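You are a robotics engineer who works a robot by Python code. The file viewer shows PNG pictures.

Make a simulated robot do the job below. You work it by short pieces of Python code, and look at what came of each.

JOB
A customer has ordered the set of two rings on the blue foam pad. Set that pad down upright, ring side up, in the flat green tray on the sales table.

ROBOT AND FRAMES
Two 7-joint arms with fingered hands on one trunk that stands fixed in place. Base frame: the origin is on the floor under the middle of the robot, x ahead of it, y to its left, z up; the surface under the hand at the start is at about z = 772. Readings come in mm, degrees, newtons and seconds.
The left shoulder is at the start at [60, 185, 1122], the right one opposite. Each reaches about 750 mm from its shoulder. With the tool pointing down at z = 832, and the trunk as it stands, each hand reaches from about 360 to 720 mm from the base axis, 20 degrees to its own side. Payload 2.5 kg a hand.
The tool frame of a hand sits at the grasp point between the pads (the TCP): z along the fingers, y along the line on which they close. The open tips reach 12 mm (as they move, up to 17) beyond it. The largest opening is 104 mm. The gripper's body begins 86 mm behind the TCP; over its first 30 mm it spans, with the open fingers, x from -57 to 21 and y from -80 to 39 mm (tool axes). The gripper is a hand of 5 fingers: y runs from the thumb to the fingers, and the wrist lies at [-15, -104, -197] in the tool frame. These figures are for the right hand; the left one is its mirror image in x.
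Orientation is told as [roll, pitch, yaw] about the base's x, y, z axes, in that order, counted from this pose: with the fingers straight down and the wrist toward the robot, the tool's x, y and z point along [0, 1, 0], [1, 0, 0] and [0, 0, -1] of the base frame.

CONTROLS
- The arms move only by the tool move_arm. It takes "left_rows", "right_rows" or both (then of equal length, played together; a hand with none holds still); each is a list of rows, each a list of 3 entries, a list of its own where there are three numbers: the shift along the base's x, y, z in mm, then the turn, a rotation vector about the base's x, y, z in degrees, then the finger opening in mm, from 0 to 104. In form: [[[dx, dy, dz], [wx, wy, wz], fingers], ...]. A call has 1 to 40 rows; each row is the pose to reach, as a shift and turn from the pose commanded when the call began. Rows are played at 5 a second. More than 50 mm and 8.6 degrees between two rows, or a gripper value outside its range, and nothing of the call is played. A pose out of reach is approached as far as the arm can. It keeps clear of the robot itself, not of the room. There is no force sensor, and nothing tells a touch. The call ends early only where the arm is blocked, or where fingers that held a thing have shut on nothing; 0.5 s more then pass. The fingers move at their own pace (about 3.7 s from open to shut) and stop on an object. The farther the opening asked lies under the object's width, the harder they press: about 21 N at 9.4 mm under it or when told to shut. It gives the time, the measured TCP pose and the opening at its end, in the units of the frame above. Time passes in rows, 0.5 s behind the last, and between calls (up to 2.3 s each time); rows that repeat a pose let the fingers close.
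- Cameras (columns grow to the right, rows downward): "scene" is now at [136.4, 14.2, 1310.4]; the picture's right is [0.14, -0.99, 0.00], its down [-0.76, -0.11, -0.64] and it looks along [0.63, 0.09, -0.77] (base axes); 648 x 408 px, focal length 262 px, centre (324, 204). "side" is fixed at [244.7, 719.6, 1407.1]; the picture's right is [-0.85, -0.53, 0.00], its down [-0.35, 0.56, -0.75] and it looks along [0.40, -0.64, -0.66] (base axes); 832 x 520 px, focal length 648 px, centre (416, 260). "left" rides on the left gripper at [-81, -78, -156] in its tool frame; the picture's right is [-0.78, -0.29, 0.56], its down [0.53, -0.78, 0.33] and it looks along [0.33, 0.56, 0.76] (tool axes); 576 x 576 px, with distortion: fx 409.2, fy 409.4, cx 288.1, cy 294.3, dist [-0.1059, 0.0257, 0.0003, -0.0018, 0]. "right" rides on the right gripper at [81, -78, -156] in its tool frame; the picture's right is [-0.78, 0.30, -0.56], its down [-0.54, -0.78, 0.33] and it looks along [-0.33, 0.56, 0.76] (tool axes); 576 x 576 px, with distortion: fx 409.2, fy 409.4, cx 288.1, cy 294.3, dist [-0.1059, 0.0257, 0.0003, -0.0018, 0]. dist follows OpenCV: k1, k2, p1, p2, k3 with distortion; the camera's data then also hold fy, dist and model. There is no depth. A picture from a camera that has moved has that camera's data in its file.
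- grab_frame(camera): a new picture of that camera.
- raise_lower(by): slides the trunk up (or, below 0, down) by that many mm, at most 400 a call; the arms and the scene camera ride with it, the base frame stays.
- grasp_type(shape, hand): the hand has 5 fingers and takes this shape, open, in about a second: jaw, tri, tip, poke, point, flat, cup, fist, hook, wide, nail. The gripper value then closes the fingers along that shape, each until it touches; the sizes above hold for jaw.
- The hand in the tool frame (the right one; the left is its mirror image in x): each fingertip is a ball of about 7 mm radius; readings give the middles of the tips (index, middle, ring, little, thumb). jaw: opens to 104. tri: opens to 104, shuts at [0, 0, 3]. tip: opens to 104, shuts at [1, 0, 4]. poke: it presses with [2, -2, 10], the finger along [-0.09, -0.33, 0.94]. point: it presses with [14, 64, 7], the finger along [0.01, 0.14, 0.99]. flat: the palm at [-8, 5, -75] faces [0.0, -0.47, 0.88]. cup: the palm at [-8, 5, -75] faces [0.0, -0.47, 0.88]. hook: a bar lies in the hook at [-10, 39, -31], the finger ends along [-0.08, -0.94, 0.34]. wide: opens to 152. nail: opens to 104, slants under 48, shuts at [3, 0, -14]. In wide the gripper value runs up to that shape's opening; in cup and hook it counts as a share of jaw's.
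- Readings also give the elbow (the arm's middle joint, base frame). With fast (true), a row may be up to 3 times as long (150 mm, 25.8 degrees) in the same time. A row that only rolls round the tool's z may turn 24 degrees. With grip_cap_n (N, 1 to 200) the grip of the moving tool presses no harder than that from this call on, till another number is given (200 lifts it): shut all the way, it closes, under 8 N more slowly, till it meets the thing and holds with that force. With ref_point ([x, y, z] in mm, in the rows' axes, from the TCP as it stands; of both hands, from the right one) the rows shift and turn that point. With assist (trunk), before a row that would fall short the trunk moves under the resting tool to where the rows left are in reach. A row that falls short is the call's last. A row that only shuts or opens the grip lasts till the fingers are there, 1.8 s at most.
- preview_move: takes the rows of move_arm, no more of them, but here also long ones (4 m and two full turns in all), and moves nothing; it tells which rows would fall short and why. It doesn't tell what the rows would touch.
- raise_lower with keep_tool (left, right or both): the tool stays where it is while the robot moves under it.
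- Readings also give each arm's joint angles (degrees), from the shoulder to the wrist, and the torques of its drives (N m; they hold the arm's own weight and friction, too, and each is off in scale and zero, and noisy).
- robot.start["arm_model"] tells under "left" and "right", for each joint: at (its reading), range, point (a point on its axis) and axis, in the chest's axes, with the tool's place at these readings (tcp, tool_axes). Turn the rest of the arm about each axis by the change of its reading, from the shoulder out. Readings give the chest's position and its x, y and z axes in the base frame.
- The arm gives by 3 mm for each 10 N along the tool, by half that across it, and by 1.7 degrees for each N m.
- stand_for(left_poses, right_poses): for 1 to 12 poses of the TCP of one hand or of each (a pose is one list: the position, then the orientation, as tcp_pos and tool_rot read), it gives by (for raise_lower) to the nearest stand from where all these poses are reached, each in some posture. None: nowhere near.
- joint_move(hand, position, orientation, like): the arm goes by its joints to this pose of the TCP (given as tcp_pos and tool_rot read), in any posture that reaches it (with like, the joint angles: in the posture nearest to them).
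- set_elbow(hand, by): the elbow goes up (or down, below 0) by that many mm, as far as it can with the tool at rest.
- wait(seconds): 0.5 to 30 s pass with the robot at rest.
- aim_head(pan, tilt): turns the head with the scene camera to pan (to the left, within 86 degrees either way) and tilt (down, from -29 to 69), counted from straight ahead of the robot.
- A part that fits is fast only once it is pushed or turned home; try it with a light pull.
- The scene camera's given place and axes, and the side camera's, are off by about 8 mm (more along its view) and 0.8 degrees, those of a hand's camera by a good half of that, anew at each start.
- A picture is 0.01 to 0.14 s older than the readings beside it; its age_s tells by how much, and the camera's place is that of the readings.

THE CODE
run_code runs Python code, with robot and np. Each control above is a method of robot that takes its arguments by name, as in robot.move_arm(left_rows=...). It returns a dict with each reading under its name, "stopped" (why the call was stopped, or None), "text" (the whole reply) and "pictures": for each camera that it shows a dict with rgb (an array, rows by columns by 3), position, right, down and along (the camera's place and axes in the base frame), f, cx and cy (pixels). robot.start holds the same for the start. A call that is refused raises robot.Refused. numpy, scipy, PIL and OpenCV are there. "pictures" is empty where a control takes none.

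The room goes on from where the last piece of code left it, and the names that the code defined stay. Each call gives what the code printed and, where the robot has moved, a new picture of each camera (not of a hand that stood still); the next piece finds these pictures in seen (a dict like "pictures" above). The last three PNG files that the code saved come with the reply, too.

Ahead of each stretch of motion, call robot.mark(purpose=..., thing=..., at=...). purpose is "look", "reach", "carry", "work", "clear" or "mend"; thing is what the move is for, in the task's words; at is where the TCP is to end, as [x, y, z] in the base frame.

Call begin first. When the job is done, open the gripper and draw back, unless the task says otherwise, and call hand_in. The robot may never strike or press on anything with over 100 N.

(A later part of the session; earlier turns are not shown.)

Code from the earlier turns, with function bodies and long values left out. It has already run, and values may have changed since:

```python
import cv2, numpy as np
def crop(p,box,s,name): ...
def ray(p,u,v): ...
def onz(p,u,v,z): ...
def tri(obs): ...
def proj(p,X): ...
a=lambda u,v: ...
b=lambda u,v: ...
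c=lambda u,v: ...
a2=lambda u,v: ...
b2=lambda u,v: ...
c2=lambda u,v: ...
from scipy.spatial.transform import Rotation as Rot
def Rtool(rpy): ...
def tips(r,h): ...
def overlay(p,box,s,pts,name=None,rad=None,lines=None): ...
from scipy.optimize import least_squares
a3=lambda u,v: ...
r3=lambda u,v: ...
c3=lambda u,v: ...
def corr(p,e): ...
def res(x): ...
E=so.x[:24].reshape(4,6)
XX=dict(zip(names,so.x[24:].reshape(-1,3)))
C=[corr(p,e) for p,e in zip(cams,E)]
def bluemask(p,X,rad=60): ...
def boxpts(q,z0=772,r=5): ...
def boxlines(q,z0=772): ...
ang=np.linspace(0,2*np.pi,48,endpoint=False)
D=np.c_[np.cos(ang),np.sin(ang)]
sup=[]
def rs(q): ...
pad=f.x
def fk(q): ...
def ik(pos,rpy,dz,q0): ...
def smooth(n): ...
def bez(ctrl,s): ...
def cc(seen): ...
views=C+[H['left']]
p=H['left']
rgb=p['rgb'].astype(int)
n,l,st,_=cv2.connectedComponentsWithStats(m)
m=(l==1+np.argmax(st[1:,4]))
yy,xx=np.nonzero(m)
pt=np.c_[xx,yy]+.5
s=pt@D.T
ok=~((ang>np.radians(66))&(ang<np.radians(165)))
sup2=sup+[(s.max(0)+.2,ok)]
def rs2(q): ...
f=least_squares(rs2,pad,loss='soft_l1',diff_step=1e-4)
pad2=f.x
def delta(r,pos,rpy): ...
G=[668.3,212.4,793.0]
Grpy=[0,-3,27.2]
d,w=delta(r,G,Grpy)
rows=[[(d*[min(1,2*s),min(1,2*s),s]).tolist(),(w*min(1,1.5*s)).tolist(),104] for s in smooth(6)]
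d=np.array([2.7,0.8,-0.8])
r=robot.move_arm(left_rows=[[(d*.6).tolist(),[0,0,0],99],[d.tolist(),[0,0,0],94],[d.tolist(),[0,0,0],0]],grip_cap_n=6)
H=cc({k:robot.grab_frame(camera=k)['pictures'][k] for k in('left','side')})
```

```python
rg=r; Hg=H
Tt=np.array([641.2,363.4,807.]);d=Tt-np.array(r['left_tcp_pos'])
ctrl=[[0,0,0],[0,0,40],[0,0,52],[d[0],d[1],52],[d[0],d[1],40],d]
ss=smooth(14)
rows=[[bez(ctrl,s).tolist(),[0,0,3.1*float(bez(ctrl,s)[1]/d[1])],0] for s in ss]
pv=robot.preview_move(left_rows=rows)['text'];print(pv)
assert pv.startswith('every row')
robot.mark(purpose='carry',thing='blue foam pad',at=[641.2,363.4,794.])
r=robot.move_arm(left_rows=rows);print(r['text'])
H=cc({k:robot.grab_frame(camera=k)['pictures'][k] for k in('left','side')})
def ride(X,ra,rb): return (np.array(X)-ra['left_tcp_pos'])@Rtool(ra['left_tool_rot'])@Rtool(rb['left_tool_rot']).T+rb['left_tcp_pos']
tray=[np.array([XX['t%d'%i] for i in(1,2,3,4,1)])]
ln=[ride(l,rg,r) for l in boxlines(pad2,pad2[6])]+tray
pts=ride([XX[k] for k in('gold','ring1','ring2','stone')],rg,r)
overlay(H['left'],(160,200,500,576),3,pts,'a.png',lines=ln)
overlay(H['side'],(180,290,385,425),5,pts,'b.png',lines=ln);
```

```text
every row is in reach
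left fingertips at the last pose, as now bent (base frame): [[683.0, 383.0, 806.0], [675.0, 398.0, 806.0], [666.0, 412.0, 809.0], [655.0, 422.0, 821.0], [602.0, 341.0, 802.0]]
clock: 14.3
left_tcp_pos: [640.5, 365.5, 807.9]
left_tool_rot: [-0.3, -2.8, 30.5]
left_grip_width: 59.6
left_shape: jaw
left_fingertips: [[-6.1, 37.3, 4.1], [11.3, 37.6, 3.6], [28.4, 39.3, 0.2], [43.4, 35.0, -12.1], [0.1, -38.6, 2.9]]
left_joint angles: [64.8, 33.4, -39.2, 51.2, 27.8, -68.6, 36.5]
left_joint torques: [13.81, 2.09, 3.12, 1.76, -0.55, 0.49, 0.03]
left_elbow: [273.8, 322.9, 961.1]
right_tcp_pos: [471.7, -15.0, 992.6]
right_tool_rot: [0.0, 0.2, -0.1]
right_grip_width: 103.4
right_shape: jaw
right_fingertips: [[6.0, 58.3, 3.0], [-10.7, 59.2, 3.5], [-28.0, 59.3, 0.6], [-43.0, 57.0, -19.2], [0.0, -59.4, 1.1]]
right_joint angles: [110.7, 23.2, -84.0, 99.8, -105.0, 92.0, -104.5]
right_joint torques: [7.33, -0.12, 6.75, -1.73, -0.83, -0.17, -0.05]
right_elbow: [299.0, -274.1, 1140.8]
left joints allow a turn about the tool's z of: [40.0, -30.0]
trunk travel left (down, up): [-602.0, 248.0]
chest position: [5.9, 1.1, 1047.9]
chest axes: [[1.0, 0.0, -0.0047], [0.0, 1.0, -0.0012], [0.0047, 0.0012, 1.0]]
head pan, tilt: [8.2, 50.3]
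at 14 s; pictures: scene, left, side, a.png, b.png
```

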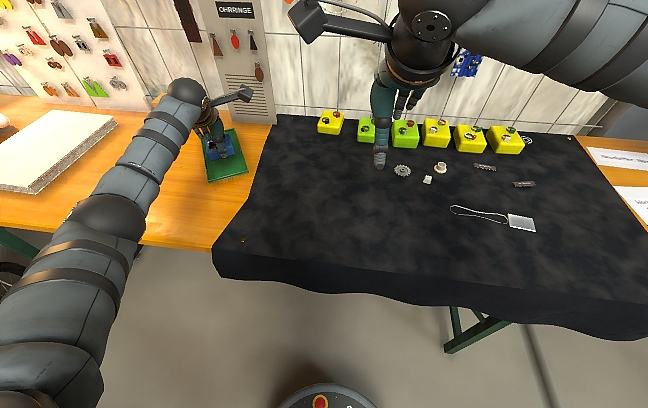

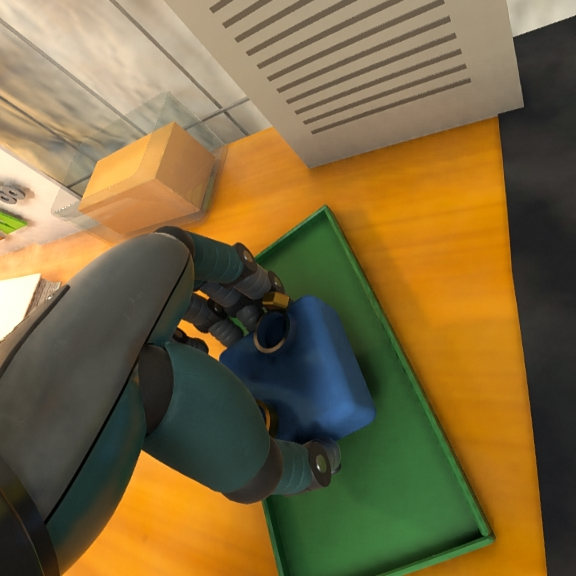

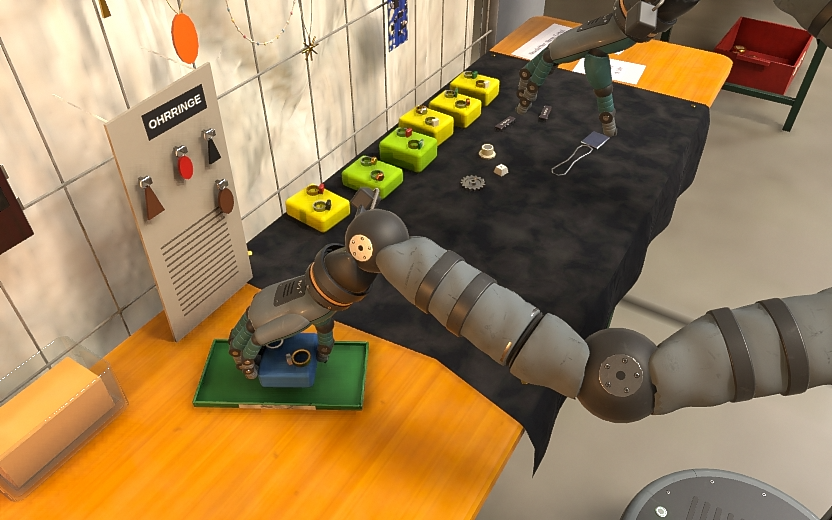

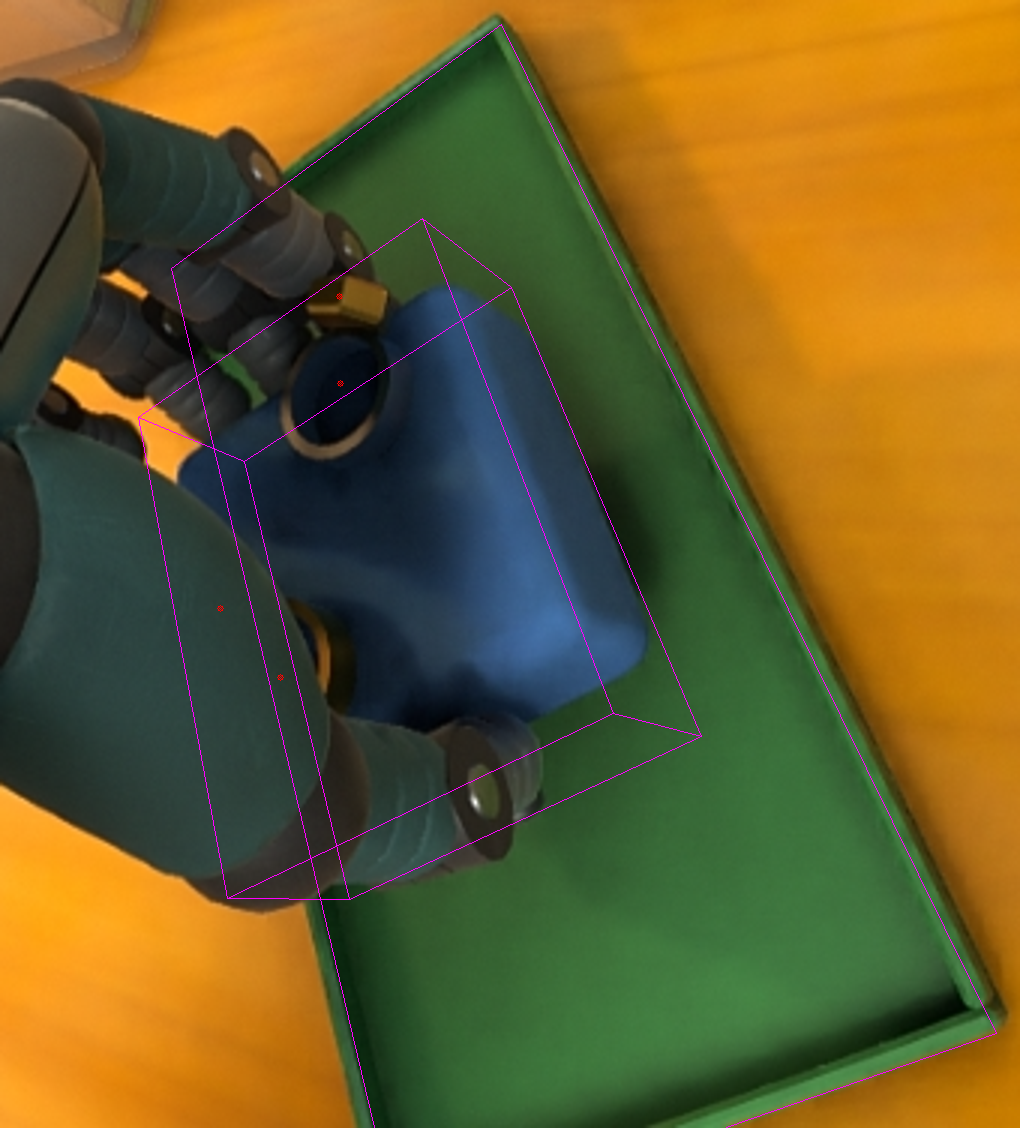

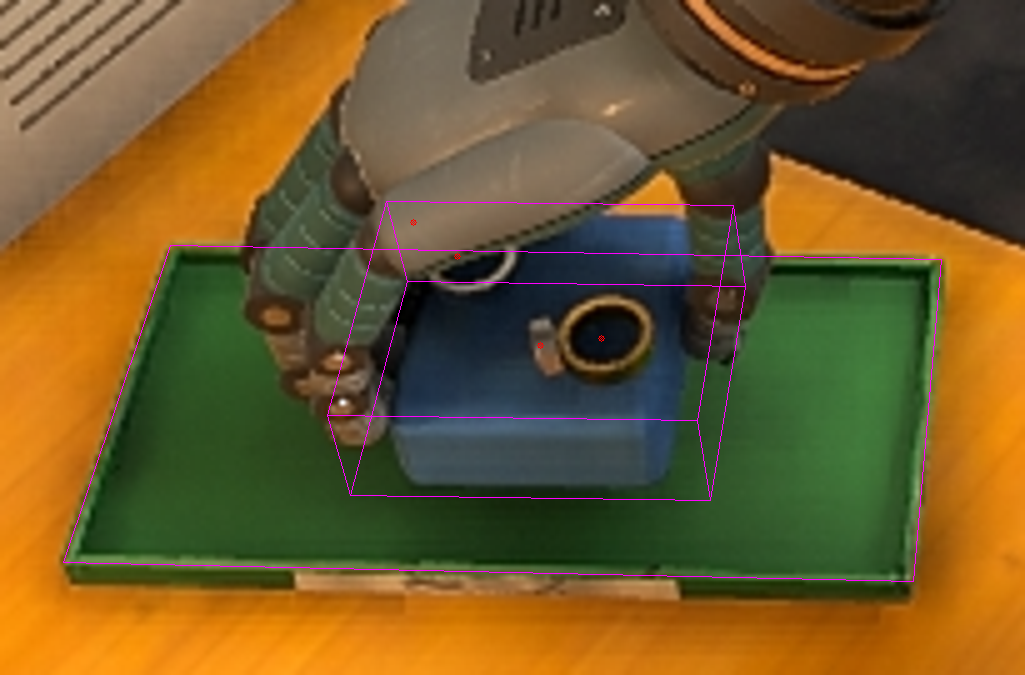

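```python
d=np.array([0.8,-1.5,-14.0])
rows=[[(d*s).tolist(),[0,0,0],0] for s in smooth(4)]
r=robot.move_arm(left_rows=rows);print(r['left_tcp_pos'],r['left_tool_rot'],r['left_grip_width'],r['left_joint torques'],r['stopped'])
H=cc({k:robot.grab_frame(camera=k)['pictures'][k] for k in('left','side')})
ln=[ride(l,rg,r) for l in boxlines(pad2,pad2[6])]+tray
pts=ride([XX[k] for k in('gold','ring1','ring2','stone')],rg,r)
overlay(H['left'],(160,200,500,576),3,pts,'a.png',lines=ln)
overlay(H['side'],(180,290,385,425),5,pts,'b.png',lines=ln);
```

```text
[641.3, 363.4, 793.0] [-0.4, -2.9, 30.5] 57.6 [11.59, 1.68, 2.95, 1.9, -0.31, 0.4, 0.08] None
at 16 s; pictures: scene, left, side, a.png, b.png
```

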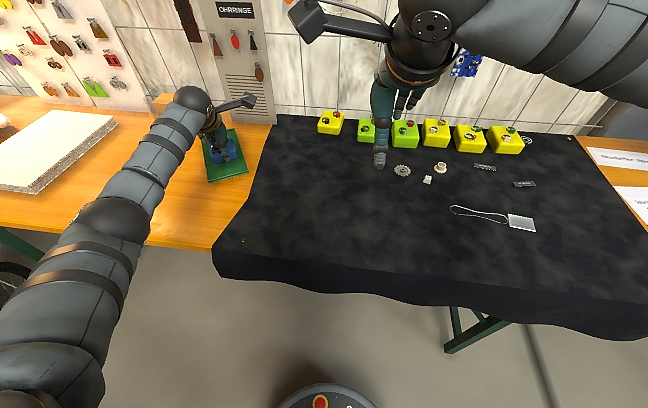

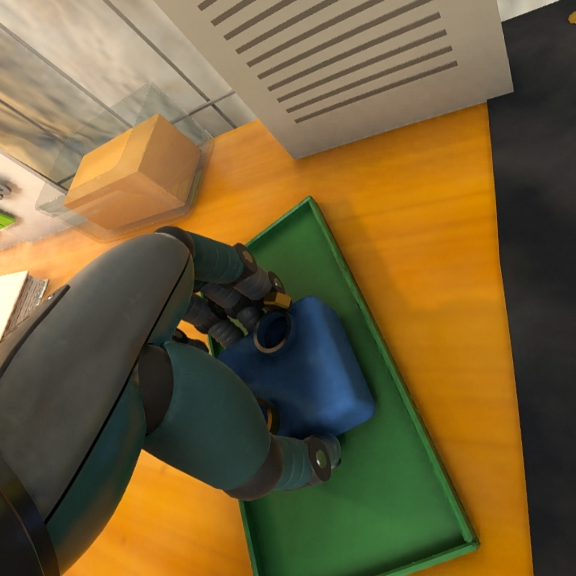

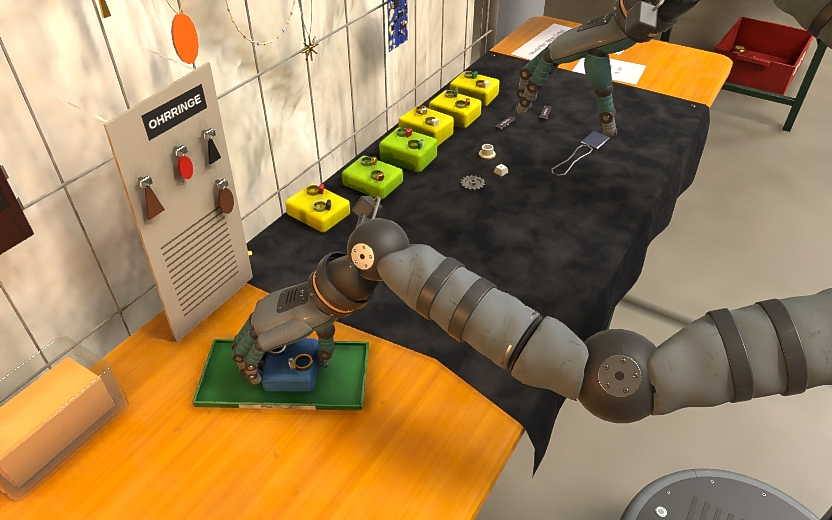

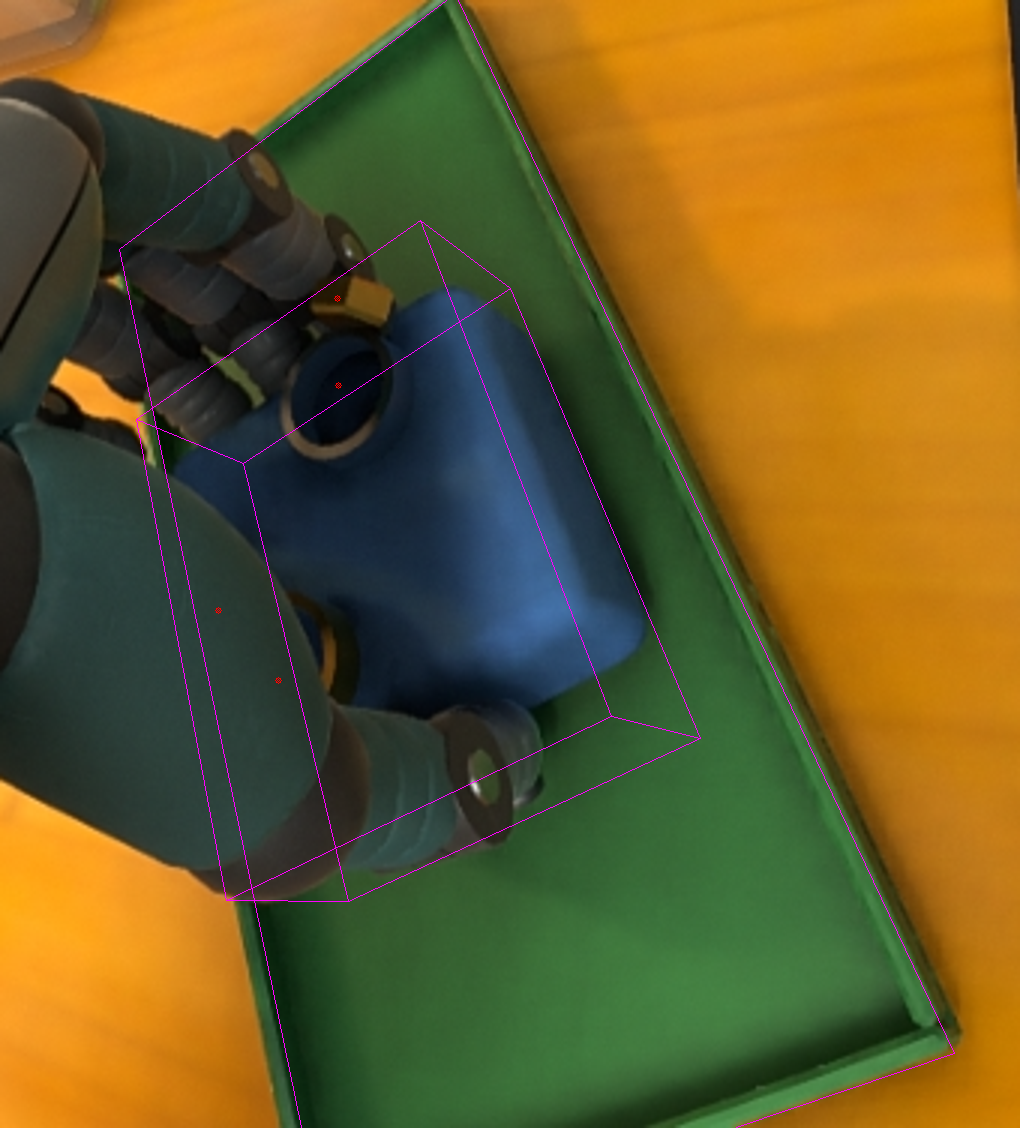

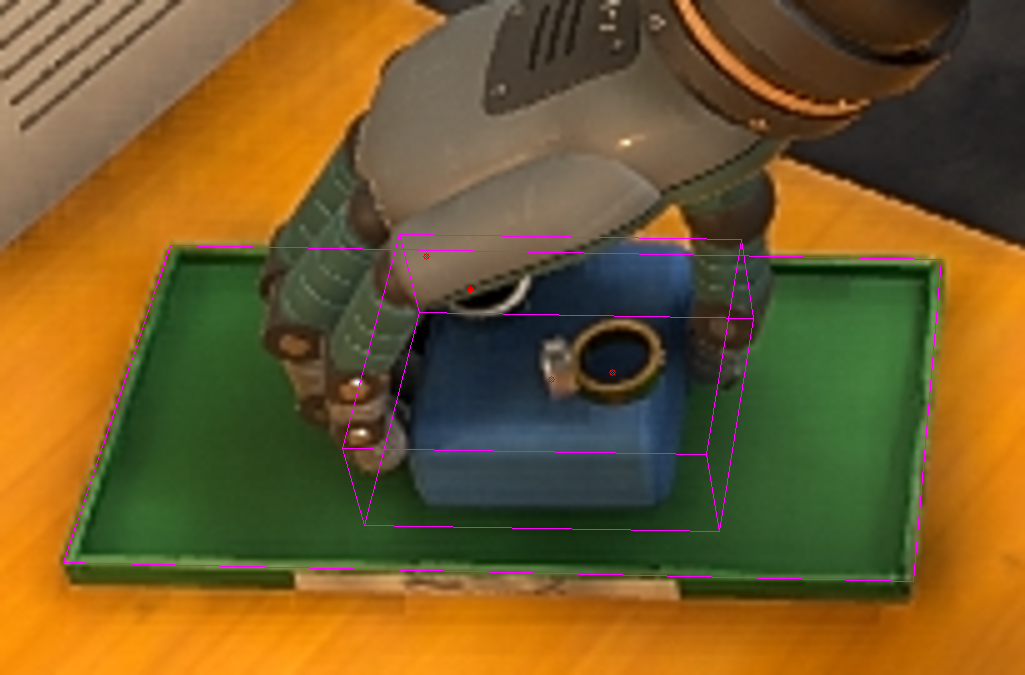

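```python
end=np.array([-90,-25,125.])
robot.mark(purpose='clear',thing='blue foam pad',at=(np.array(r['left_tcp_pos'])+end).tolist())
r=robot.move_arm(left_rows=[[[0,0,0],[0,0,0],104]]);print(r['left_tcp_pos'],r['left_grip_width'],r['left_fingertips'],r['stopped'])
if r['left_grip_width']>99:
    ctrl=[[0,0,0],[0,0,60],[0,0,90],[0,0,115],end]
    rows=[[bez(ctrl,s).tolist(),[0,0,0],104] for s in smooth(10)]
    pv=robot.preview_move(left_rows=rows)['text'];print(pv)
    if pv.startswith('every row'):
        r=robot.move_arm(left_rows=rows);print(r['left_tcp_pos'],r['left_grip_width'],r['stopped'])
H=cc({k:robot.grab_frame(camera=k)['pictures'][k] for k in('left','side')})
overlay(H['left'],(220,120,480,400),3,[],'a.png',lines=tray)
overlay(H['side'],(180,290,385,425),5,[],'b.png',lines=tray);
```

```text
[640.4, 364.2, 792.6] 98.6 [[-6.0, 57.2, 4.2], [11.3, 59.3, 3.9], [28.3, 59.4, 0.5], [43.6, 57.8, -18.5], [0.0, -60.3, 1.0]] None
at 18 s; pictures: scene, left, side, a.png, b.png
```

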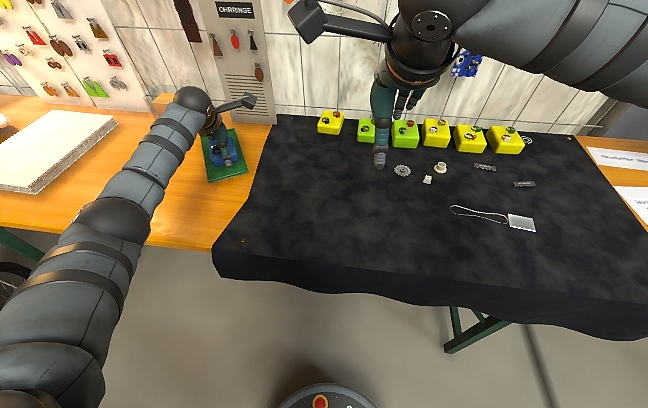

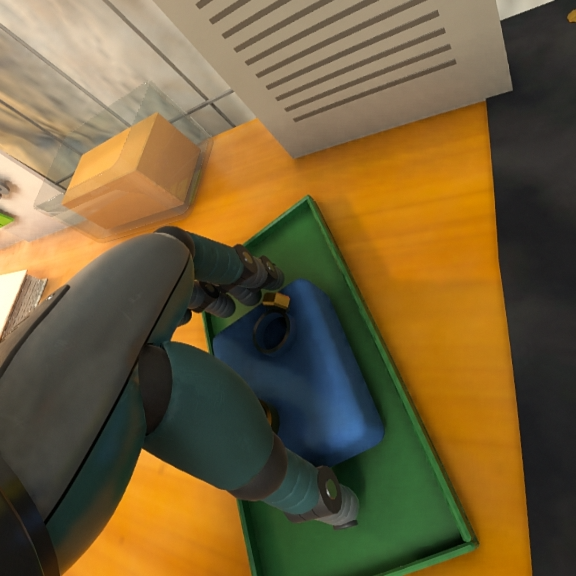

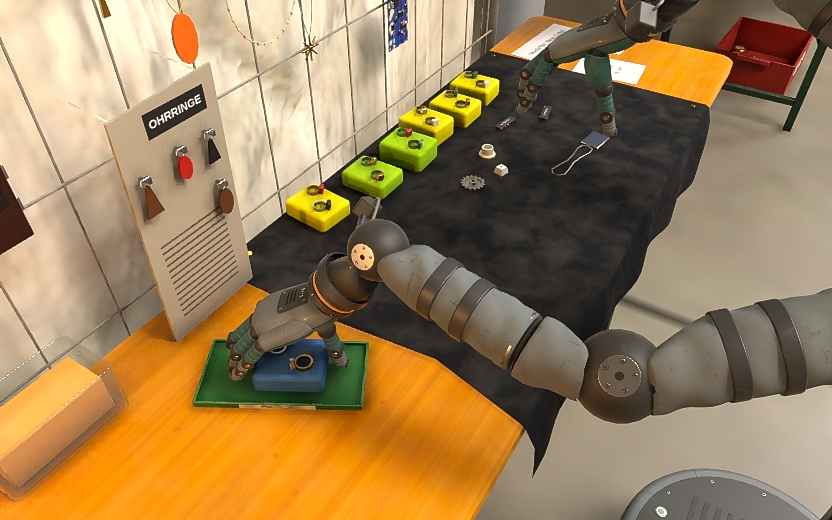

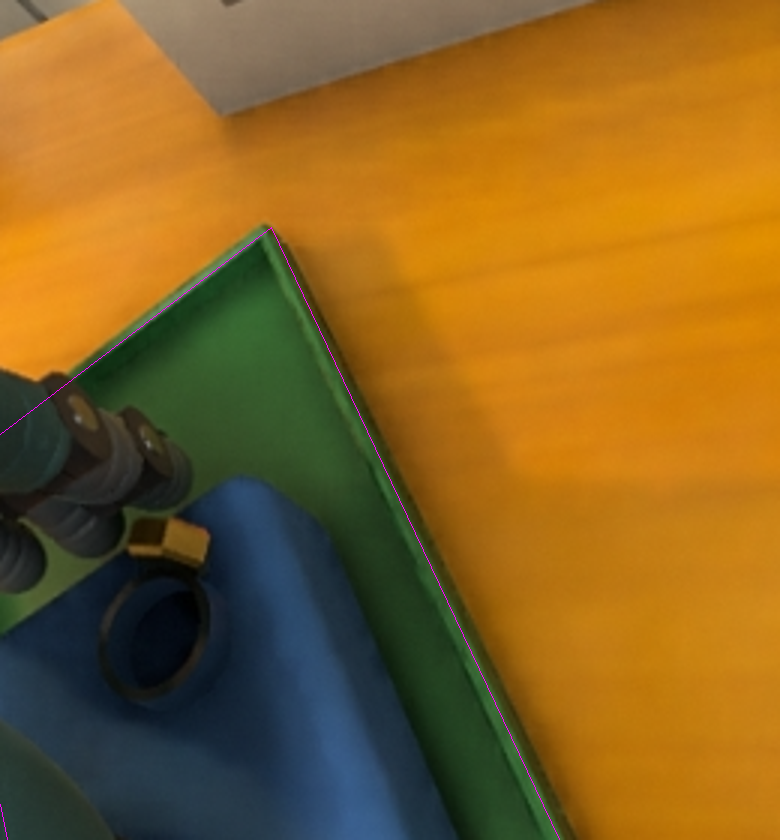

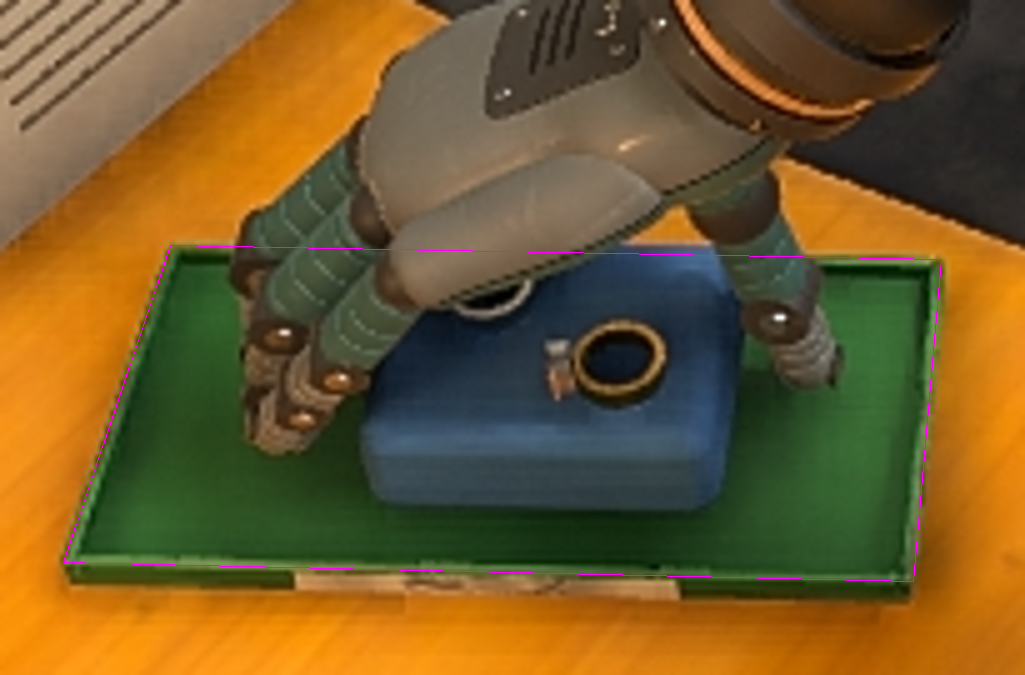

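```python
ctrl=[[0,0,0],[0,0,60],[0,0,90],[0,0,115],end]
rows=[[bez(ctrl,s).tolist(),[0,0,0],104] for s in smooth(10)]
pv=robot.preview_move(left_rows=rows)['text'];print(pv)
if pv.startswith('every row'):
    r=robot.move_arm(left_rows=rows);print(r['left_tcp_pos'],r['left_grip_width'],r['stopped'])
H=cc({k:robot.grab_frame(camera=k)['pictures'][k] for k in('left','side')})
overlay(H['left'],(220,200,480,480),3,[],'a.png',lines=tray)
overlay(H['side'],(180,290,385,425),5,[],'b.png',lines=tray);
```

```text
every row is in reach
left fingertips at the last pose, as now bent (base frame): [[605.0, 363.0, 918.0], [597.0, 378.0, 917.0], [589.0, 393.0, 921.0], [578.0, 404.0, 940.0], [500.0, 308.0, 914.0]]
[550.9, 341.0, 919.5] 98.6 None
at 21 s; pictures: scene, left, side, a.png, b.png
```

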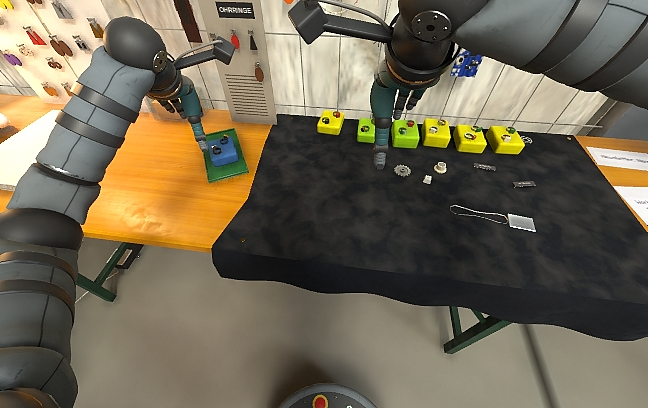

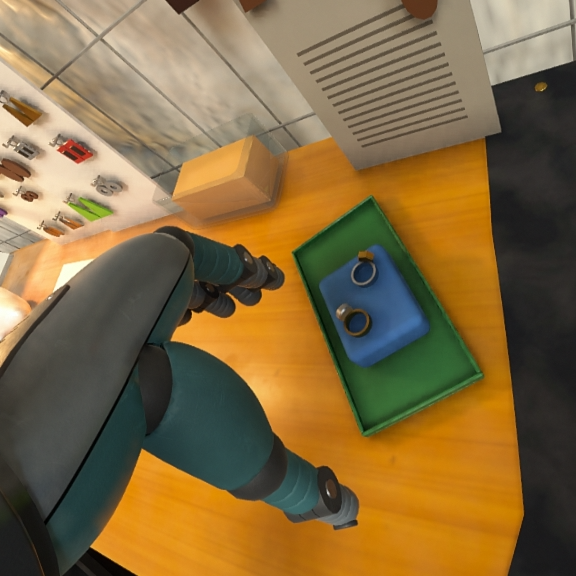

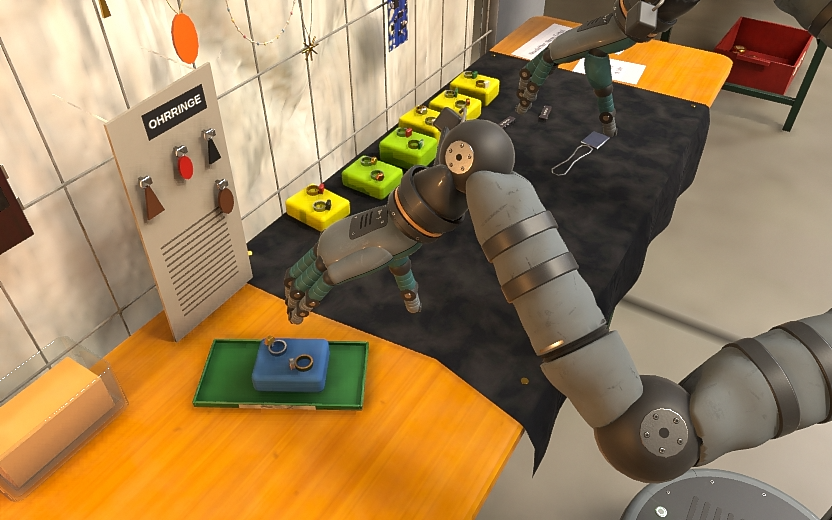

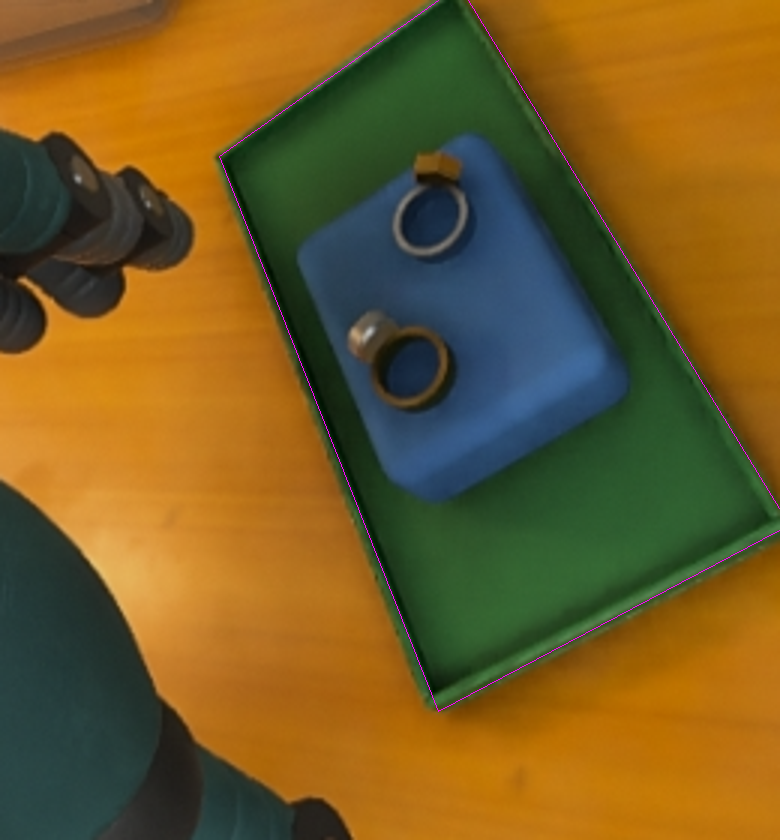

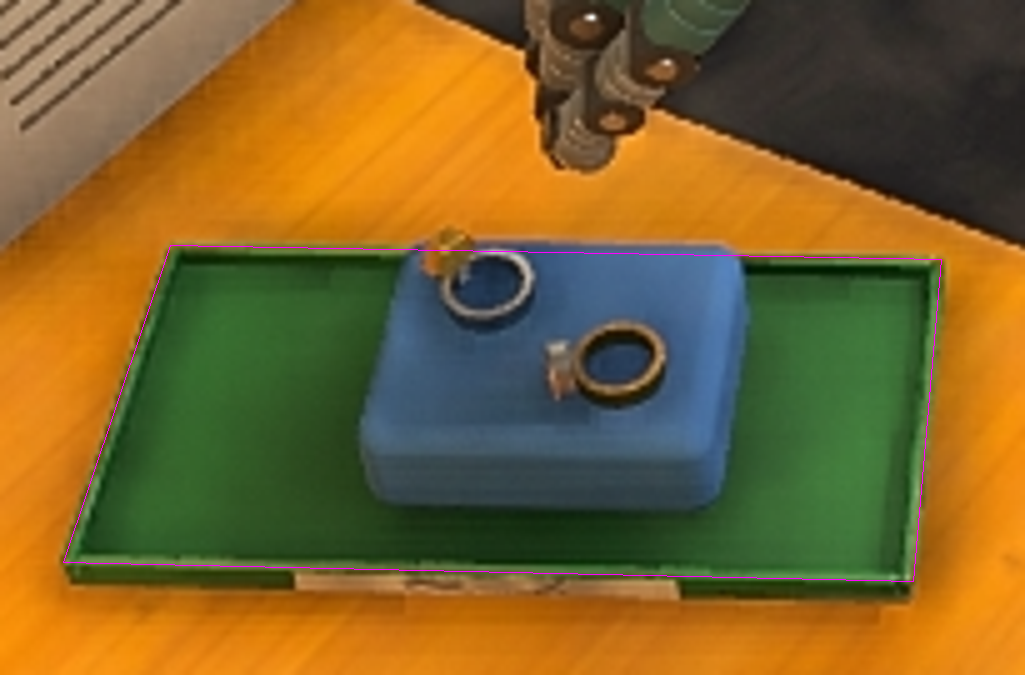

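Request:
hand_in()

```text
Handed in.
```

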